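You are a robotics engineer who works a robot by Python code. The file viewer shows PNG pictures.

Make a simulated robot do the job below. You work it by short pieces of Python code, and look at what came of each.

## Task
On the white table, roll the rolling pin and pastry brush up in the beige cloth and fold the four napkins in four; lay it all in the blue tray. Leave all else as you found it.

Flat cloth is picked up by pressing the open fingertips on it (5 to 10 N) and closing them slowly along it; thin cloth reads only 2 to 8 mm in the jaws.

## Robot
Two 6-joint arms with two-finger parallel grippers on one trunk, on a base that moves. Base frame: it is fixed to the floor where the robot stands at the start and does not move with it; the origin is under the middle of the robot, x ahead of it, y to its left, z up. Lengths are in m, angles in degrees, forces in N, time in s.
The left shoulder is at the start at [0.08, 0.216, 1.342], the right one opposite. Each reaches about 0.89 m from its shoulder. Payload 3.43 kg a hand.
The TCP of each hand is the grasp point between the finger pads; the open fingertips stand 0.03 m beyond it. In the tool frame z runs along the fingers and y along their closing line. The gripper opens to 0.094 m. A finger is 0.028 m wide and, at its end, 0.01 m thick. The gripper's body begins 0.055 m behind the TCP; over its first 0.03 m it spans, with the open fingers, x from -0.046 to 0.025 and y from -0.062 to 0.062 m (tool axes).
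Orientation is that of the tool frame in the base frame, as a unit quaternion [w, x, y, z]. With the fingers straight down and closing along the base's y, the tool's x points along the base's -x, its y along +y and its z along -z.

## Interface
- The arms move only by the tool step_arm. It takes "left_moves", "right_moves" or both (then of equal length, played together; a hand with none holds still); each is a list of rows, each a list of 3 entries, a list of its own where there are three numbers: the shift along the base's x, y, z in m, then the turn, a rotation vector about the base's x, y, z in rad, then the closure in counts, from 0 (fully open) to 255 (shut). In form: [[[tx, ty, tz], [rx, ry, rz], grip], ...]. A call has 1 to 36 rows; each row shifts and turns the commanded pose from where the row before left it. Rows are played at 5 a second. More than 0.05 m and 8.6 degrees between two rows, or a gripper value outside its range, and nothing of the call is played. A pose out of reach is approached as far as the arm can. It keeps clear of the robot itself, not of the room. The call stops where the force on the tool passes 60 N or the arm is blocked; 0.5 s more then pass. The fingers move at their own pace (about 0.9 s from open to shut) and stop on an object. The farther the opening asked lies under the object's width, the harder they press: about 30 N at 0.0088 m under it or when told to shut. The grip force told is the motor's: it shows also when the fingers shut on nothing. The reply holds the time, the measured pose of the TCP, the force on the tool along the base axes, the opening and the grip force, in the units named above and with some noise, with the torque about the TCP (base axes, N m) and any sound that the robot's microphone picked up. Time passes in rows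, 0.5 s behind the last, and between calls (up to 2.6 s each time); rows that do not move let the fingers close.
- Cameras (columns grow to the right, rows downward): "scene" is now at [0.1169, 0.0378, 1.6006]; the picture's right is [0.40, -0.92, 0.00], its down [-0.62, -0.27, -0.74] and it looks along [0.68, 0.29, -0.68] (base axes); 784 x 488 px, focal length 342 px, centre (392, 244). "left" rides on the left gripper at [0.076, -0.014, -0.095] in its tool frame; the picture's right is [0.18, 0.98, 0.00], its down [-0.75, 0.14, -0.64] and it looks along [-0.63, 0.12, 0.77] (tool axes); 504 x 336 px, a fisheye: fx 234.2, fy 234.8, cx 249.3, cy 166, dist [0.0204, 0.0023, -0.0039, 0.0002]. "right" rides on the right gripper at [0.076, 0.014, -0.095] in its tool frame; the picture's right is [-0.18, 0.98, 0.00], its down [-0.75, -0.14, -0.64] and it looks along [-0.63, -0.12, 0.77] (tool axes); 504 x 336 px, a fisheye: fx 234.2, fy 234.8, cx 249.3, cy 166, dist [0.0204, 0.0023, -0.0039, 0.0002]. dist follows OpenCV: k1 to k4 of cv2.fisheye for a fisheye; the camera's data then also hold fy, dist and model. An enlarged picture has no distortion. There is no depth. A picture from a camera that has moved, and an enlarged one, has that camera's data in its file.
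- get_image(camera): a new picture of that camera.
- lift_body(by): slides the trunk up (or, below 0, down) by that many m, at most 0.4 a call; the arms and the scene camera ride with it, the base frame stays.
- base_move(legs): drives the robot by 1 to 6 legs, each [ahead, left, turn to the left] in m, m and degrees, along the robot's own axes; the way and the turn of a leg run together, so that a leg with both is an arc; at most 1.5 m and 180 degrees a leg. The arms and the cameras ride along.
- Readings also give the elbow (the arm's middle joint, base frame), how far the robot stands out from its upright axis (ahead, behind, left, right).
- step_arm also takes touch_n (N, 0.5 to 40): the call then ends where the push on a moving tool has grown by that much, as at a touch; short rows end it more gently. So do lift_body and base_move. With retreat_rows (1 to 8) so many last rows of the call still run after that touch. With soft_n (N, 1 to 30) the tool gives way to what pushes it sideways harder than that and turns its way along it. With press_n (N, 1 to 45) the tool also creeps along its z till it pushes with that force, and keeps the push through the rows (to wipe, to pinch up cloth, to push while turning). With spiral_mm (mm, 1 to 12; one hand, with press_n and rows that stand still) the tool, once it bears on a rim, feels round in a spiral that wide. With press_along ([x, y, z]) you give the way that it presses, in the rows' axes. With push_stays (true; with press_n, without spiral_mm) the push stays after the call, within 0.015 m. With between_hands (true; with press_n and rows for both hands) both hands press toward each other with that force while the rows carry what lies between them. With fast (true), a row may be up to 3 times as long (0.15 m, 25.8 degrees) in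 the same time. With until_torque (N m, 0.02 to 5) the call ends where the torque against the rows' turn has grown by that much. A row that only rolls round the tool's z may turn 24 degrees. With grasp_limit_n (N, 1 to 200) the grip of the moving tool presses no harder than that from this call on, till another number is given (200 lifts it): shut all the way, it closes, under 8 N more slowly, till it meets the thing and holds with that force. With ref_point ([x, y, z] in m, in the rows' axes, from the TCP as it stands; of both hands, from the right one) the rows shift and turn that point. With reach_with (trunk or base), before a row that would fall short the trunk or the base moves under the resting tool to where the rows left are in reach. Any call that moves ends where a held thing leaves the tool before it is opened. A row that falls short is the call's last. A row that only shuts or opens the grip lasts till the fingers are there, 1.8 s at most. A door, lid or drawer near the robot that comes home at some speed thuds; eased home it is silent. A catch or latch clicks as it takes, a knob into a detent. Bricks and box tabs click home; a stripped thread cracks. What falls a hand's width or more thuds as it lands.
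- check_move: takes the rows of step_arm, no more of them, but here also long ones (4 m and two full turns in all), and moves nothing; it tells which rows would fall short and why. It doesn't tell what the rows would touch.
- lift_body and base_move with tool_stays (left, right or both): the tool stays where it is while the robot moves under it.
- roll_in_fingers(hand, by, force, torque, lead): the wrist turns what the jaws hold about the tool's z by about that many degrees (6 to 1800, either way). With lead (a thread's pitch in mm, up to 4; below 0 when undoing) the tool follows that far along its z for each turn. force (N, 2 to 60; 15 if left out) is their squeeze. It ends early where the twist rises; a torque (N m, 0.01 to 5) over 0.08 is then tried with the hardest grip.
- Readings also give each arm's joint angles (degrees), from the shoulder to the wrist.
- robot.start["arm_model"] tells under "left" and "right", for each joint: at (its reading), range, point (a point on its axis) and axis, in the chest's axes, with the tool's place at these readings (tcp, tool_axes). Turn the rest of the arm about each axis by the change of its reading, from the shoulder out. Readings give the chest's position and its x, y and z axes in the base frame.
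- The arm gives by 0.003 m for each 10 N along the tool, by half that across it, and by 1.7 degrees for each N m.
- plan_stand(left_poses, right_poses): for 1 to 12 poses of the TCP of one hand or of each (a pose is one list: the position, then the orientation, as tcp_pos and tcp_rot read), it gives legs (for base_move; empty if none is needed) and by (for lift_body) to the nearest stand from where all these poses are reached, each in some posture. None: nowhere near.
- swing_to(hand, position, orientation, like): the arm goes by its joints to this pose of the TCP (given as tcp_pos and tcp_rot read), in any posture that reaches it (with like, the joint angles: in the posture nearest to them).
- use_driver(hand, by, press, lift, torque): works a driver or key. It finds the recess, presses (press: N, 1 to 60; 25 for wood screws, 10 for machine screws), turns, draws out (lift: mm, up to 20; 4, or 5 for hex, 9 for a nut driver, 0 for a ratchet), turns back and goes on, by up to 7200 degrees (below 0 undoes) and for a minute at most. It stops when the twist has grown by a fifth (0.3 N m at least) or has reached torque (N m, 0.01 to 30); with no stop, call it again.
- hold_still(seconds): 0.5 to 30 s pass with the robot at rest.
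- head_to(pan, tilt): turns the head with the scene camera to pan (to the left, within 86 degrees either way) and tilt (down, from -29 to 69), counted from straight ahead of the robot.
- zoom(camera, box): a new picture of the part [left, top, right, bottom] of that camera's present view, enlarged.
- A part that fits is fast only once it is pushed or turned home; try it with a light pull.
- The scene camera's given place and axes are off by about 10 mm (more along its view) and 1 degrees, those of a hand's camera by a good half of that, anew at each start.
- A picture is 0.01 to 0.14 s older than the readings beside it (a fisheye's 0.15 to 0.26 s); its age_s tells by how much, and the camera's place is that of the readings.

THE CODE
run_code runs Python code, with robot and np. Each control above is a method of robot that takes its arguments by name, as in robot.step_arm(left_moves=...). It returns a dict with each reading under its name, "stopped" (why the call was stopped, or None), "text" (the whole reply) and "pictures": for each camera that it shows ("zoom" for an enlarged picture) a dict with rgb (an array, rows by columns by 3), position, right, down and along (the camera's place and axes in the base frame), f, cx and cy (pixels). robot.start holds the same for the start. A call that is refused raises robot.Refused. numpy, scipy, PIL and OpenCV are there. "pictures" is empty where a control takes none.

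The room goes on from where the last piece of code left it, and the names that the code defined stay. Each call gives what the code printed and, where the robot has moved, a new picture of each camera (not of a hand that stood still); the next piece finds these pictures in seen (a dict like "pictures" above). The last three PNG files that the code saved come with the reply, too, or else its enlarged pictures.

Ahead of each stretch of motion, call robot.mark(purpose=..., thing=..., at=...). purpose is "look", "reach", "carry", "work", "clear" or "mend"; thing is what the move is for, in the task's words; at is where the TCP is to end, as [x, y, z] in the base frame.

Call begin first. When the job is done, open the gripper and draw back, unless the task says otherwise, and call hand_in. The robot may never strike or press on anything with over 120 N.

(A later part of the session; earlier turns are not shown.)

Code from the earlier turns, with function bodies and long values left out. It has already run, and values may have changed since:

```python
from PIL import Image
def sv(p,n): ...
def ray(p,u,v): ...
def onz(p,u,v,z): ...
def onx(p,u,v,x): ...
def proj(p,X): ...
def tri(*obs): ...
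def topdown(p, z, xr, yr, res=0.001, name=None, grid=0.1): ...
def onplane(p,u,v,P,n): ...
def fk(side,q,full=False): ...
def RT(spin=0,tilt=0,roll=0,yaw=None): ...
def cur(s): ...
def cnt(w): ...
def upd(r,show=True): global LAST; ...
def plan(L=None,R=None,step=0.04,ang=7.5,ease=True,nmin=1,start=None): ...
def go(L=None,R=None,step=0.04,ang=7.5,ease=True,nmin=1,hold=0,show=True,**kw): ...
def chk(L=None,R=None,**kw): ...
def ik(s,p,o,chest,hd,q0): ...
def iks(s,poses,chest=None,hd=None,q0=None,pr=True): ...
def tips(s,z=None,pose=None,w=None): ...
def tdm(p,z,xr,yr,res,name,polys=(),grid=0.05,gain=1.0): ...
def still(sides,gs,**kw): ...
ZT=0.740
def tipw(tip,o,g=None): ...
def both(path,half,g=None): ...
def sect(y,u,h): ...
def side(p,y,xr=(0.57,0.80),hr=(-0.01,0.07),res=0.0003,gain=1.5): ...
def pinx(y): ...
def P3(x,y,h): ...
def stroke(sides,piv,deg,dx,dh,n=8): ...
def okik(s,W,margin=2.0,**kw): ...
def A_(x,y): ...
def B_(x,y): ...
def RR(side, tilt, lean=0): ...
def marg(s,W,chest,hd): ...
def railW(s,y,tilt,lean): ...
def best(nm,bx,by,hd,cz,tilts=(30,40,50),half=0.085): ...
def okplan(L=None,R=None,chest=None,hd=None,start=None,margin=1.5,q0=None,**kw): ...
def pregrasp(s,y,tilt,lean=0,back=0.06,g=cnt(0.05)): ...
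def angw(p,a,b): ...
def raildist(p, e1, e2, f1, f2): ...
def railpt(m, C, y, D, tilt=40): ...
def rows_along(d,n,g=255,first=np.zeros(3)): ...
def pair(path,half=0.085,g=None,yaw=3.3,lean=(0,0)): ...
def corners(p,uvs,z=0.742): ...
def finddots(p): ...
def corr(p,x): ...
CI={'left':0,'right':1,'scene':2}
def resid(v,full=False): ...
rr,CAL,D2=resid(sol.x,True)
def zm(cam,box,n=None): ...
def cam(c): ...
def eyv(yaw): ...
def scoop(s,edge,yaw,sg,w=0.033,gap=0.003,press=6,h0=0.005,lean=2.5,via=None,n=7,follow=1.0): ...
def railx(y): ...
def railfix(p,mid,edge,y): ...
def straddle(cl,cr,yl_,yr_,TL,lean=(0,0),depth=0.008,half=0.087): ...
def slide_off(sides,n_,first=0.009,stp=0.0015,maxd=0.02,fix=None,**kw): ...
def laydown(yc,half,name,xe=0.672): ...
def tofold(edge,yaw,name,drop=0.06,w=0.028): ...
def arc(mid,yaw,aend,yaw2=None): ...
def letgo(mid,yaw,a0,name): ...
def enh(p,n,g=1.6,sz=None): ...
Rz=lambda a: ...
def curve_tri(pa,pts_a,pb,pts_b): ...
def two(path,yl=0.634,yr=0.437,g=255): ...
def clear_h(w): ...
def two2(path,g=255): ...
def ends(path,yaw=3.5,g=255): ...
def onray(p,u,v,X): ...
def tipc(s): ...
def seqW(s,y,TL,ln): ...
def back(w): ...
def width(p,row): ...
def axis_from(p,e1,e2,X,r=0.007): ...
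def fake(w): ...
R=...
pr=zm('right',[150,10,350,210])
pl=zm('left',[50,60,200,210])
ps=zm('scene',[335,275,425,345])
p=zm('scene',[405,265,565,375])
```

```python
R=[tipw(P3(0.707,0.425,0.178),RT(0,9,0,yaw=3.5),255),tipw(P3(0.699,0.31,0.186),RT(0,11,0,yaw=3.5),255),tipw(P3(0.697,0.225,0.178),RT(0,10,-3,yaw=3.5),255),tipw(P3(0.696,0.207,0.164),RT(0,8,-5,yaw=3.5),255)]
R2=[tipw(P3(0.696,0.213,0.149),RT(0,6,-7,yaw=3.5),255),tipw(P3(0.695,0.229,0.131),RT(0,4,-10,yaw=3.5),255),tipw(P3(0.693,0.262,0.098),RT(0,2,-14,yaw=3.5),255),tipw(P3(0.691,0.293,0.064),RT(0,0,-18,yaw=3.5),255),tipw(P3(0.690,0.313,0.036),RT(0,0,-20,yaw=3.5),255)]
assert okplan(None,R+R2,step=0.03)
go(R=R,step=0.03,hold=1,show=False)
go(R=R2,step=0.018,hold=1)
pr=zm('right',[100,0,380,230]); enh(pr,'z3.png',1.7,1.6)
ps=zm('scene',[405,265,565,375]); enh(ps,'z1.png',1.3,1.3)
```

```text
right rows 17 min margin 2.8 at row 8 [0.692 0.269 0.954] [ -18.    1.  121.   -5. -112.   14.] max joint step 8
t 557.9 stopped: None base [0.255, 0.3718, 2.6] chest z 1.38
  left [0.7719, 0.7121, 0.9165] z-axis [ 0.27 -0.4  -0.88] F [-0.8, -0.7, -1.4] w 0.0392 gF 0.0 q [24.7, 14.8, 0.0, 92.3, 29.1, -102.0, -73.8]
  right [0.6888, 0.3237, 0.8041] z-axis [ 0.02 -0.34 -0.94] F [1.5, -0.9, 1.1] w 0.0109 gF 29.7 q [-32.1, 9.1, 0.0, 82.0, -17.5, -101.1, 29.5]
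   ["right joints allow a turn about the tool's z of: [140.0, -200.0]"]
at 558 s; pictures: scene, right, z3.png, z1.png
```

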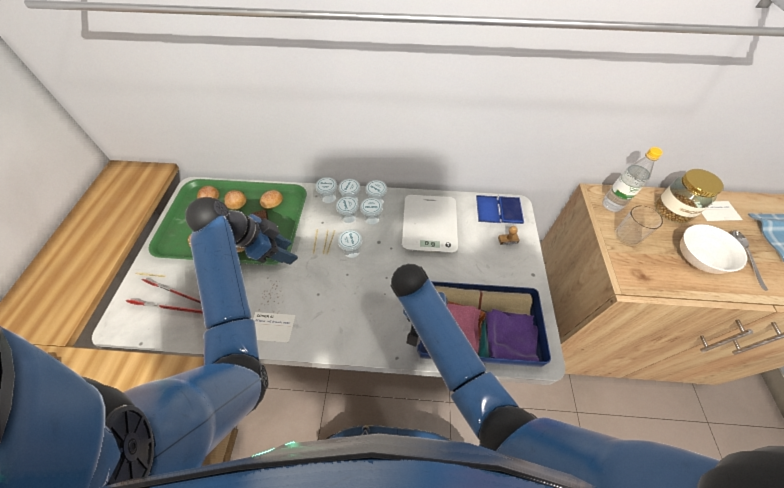

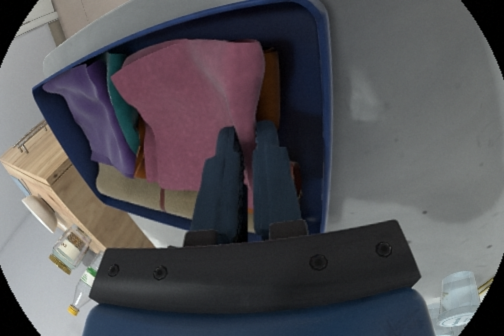

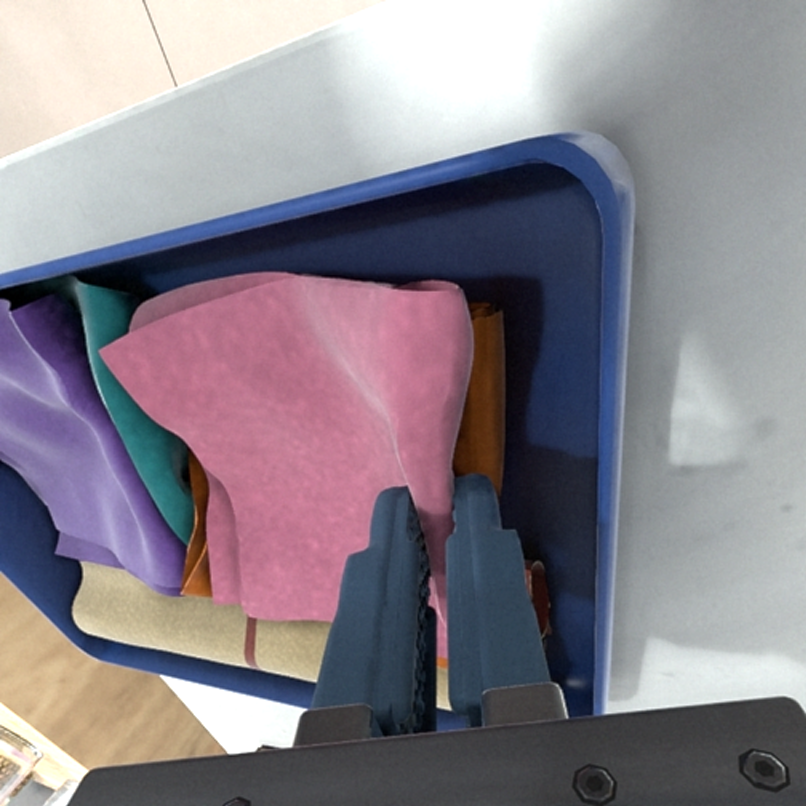

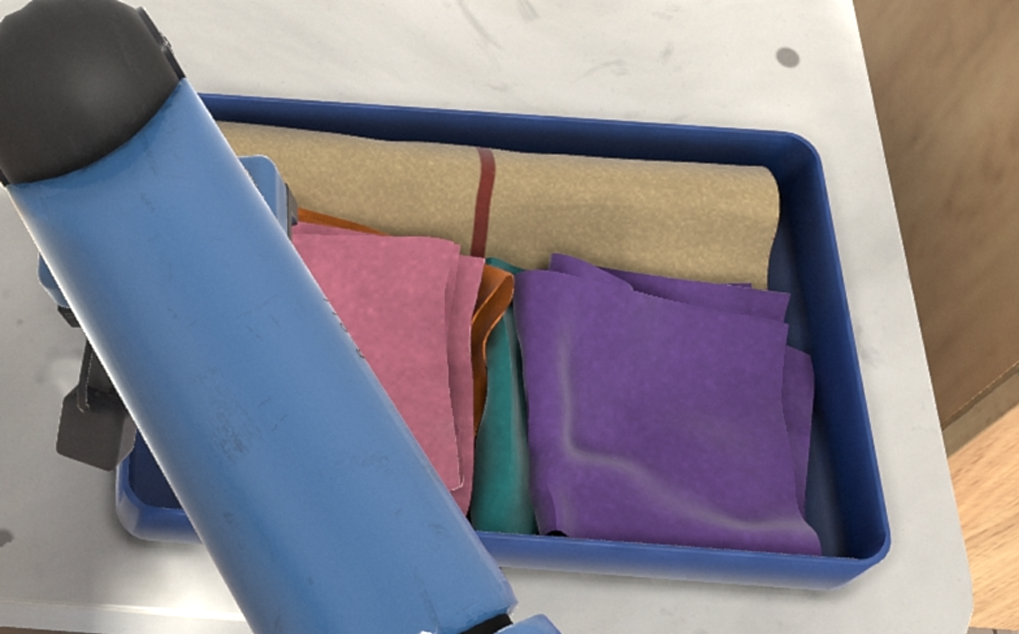

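```python
robot.mark(purpose='clear',thing='pink napkin',at=[0.64,0.08,0.95])
g=cnt(0.018); still(['right'],[g])
R=[tipw(P3(0.688,0.321,0.037),RT(0,0,-12,yaw=3.5),g),tipw(P3(0.686,0.330,0.043),RT(0,0,-6,yaw=3.5),g)]
R2=[tipw(P3(0.685,0.325,0.09),RT(0,4,0),cnt(0.025)),tipw(P3(0.67,0.21,0.16),RT(0,15,10),cnt(0.06)),tipw(P3(0.655,0.09,0.185),RT(0,26,15),0)]
assert okplan(None,R+R2)
go(R=R,step=0.01,show=False); go(R=R2,hold=1)
pr=zm('right',[150,0,400,180]); enh(pr,'z3.png',1.7,1.6)
ps=zm('scene',[405,265,565,375]); enh(ps,'z1.png',1.3,1.4)
pl=zm('left',[40,70,170,200]); enh(pl,'z2.png',1.7,1.7)
```

```text
t 558.7 stopped: None base [0.255, 0.3718, 2.6] chest z 1.38
  left [0.772, 0.7121, 0.9165] z-axis [ 0.27 -0.4  -0.88] F [-1.0, -0.8, -1.3] w 0.0392 gF 0.1 q [24.7, 14.8, 0.0, 92.3, 29.1, -102.0, -73.8]
  right [0.6892, 0.3239, 0.8042] z-axis [ 0.02 -0.34 -0.94] F [1.0, -0.9, 1.0] w 0.0178 gF 0.1 q [-32.1, 9.1, 0.0, 81.9, -17.5, -101.1, 29.5]
   ["right joints allow a turn about the tool's z of: [140.0, -200.0]"]
   right rows 11 min margin 13.0 at row 5 [0.677 0.293 0.892] [ -19.   -3.  114.    1. -102.   19.] max joint step 11
t 562.0 stopped: None base [0.255, 0.3718, 2.6] chest z 1.38
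  left [0.772, 0.7121, 0.9165] z-axis [ 0.27 -0.4  -0.88] F [-0.8, 0.9, -0.8] w 0.0392 gF 0.1 q [24.7, 14.8, 0.0, 92.3, 29.1, -102.0, -73.8]
  right [0.6421, 0.0817, 0.951] z-axis [ 0.42  0.26 -0.87] F [0.0, -1.4, 0.3] w 0.0941 gF 0.1 q [34.6, -14.3, 0.0, 131.0, 26.8, -100.9, -22.5]
   ["right joints allow a turn about the tool's z of: [190.0, -150.0]"]
at 562 s; pictures: scene, right, z3.png, z1.png, z2.png
```

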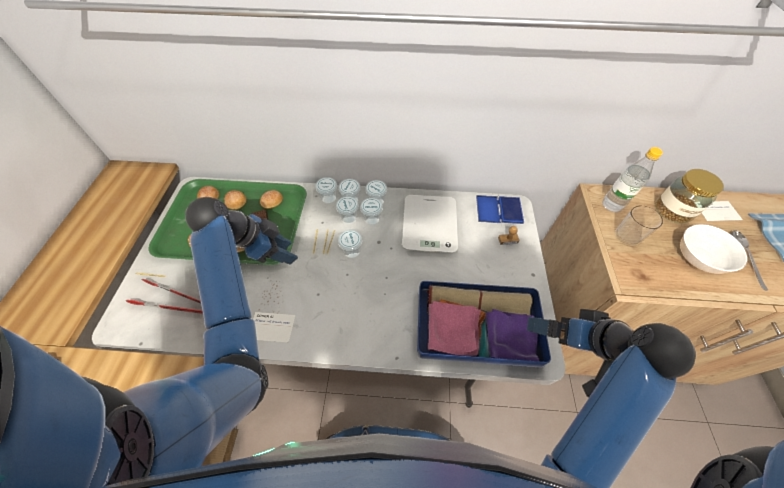

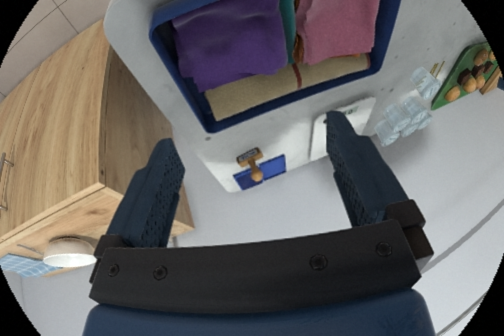

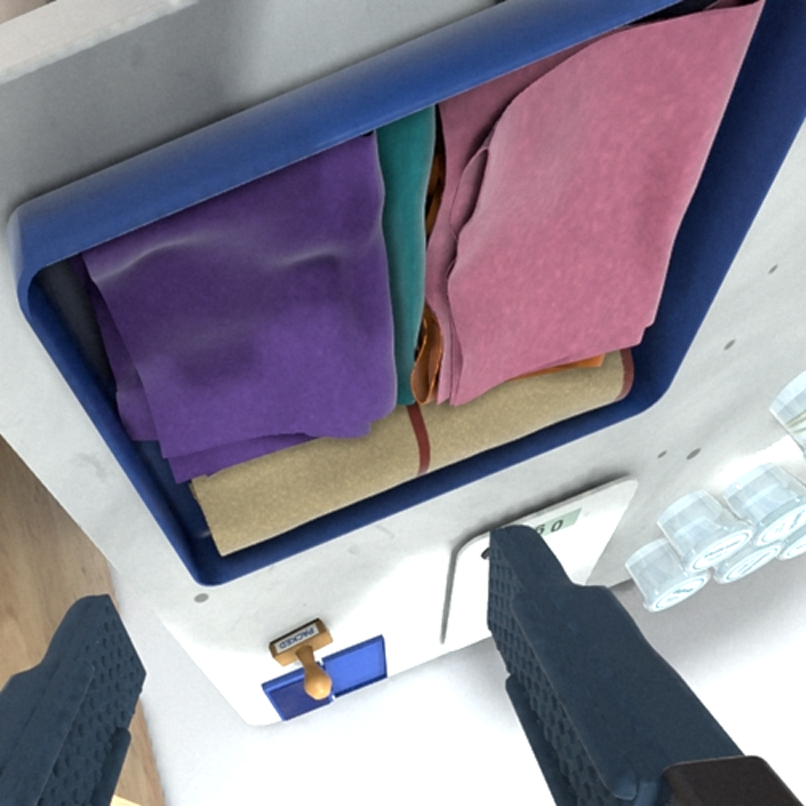

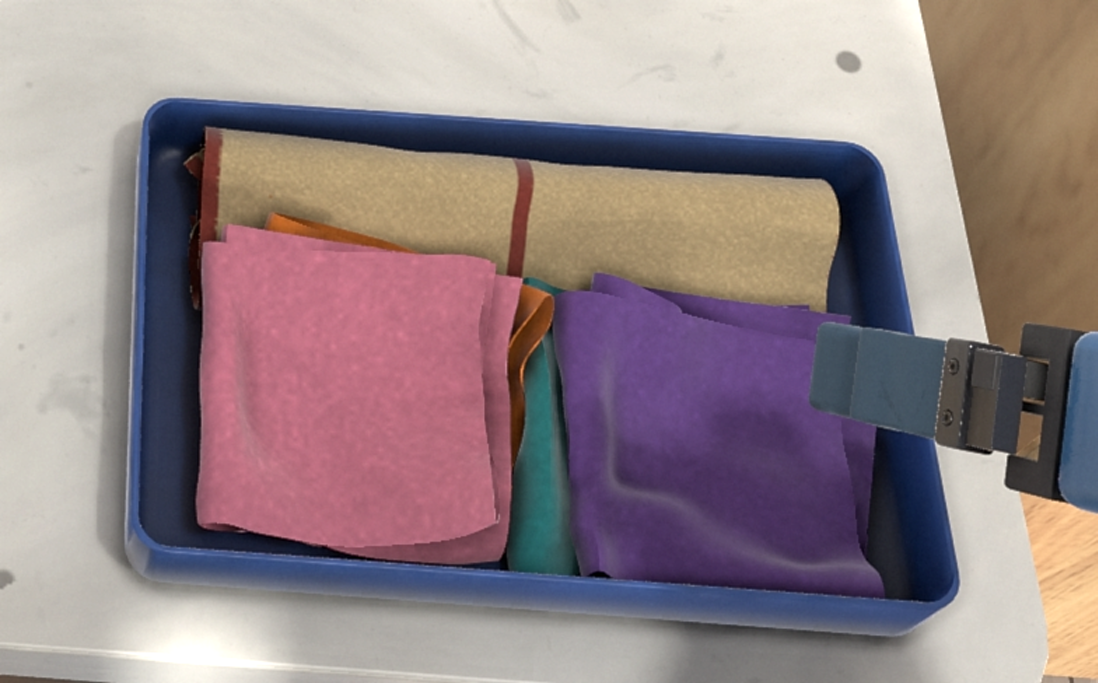

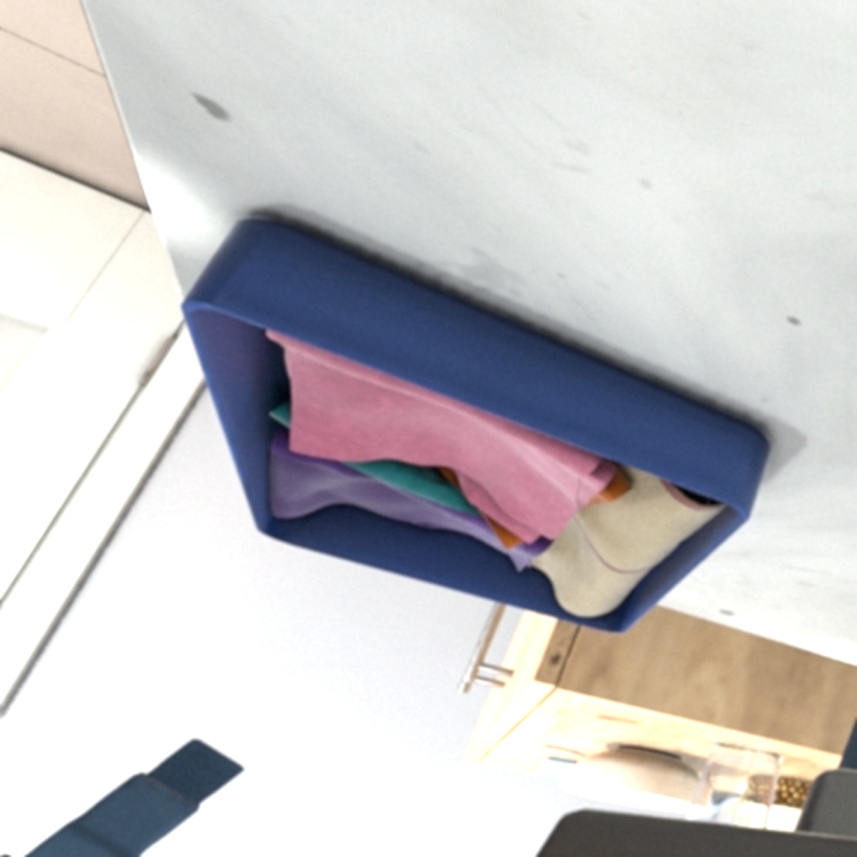

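```python
robot.mark(purpose='clear',thing='both hands: clear of the table',at=[0.62,0.70,0.97])
L=[tipw(P3(0.635,0.70,0.21),RT(-45,28,-15),0)]
assert okplan(L,None)
go(L=L,hold=3)
p0=corr(robot.start['pictures']['scene'],CAL[CI['scene']]); p1=cam('scene')
a=tdm(p0,ZT+0.003,(0.50,1.12),(-0.05,1.25),0.0012,'t0.png',grid=0.1); b=tdm(p1,ZT+0.003,(0.50,1.12),(-0.05,1.25),0.0012,'t1.png',grid=0.1)
Image.fromarray(np.concatenate([a,b],0)).save('cmp.png')
ps=zm('scene',[405,265,565,375]); enh(ps,'z1.png',1.3,1.4)
sv(p0,'start.png')
```

```text
left rows 6 min margin 11.1 at row 4 [0.666 0.708 0.958] [  32.   -4.  123.   28. -104.  -67.] max joint step 9
t 563.9 stopped: None base [0.2551, 0.3718, 2.6] chest z 1.38
  left [0.6205, 0.7062, 0.9756] z-axis [ 0.49 -0.2  -0.85] F [-0.5, -0.6, -0.5] w 0.0938 gF 0.1 q [36.1, -12.0, 0.0, 133.1, 28.3, -103.0, -66.3]
  right [0.6423, 0.0817, 0.9508] z-axis [ 0.42  0.26 -0.87] F [-0.2, -2.4, 0.7] w 0.0941 gF 0.0 q [34.5, -14.3, 0.0, 130.9, 26.7, -101.0, -22.4]
   ["left joints allow a turn about the tool's z of: [100.0, -230.0]"]
at 564 s; pictures: scene, left, cmp.png, z1.png, start.png
```

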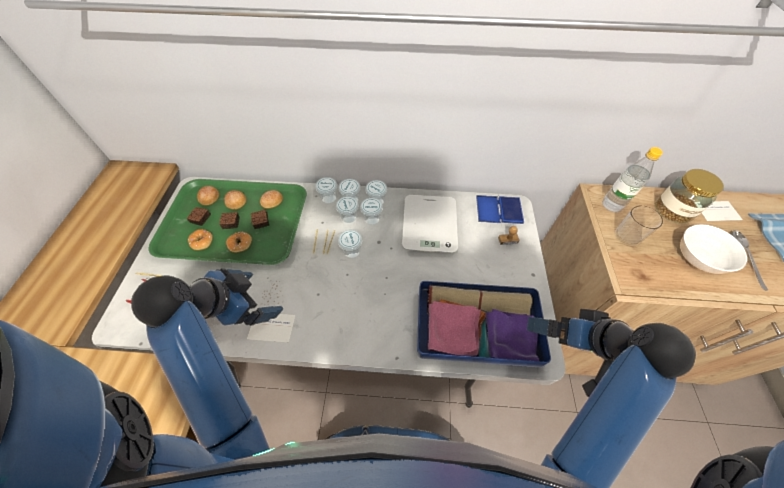

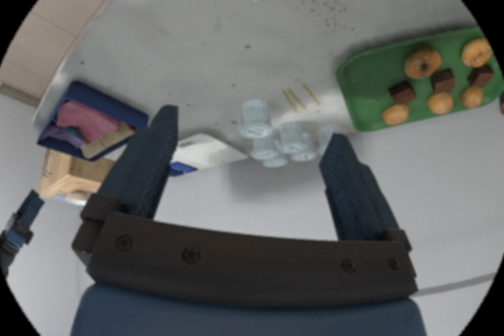

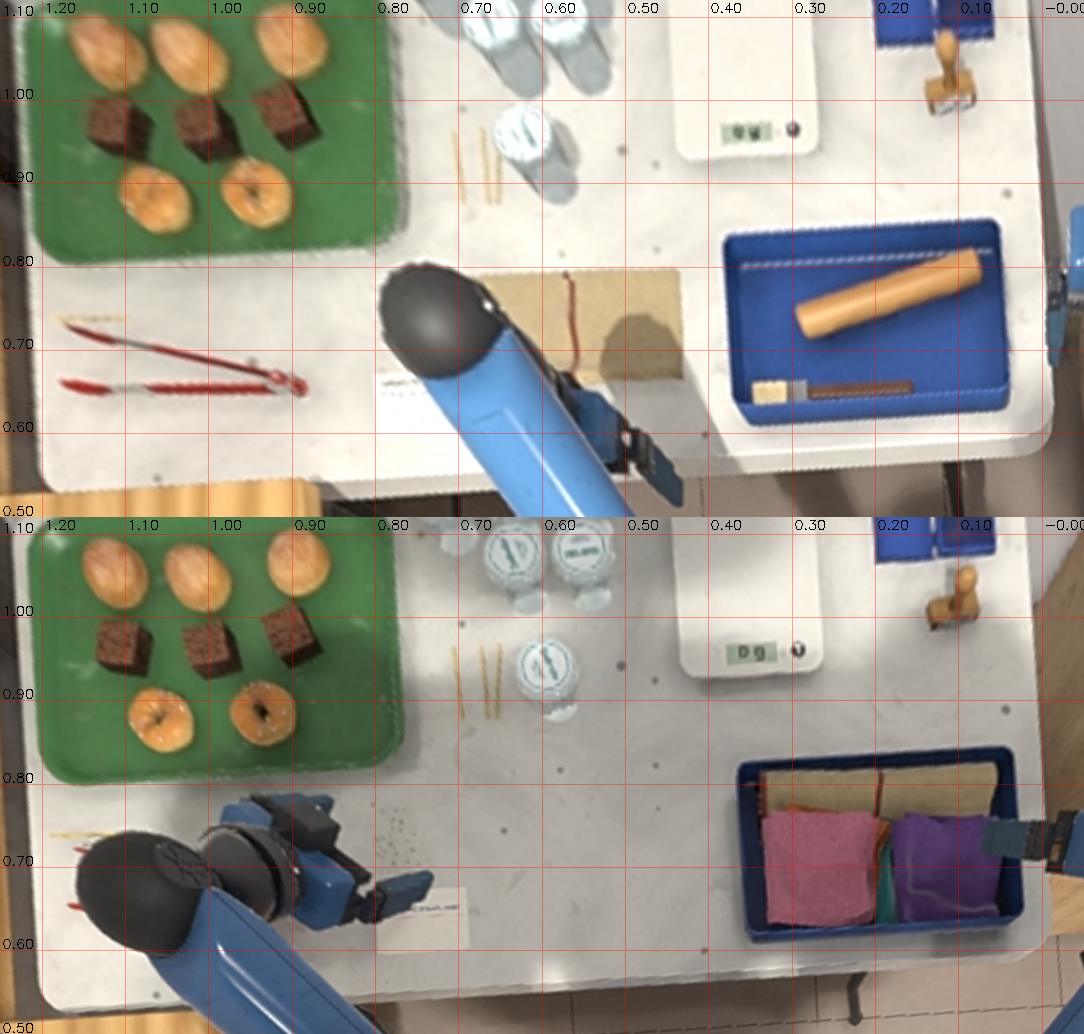

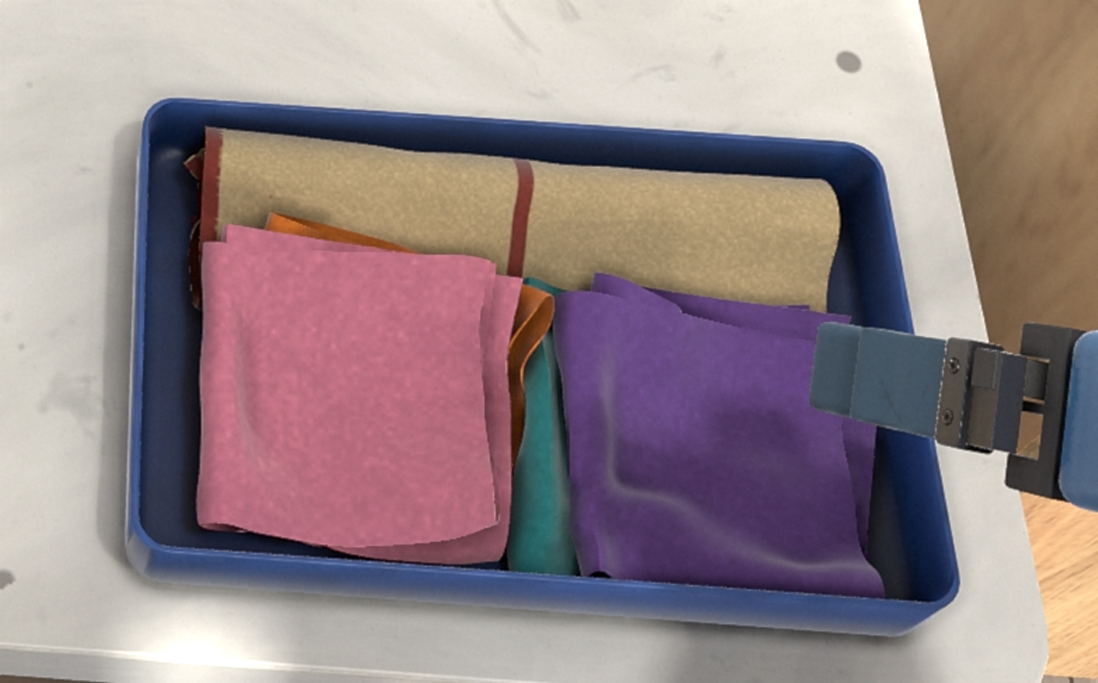

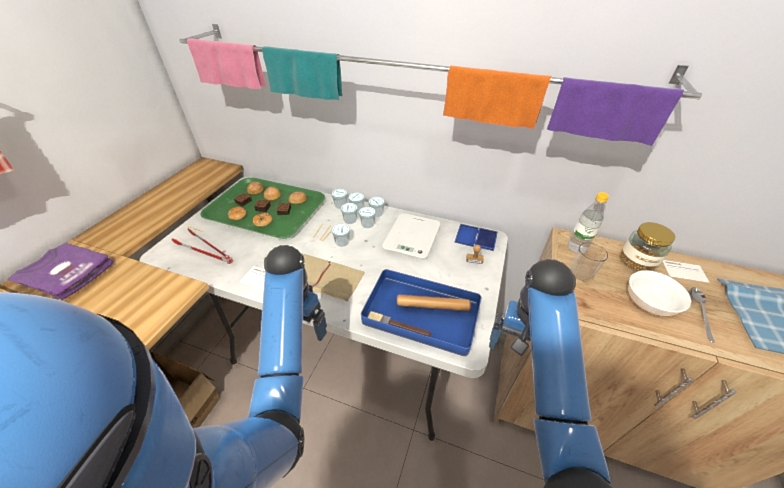

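Request:
hand_in()

```text
Handed in.
```

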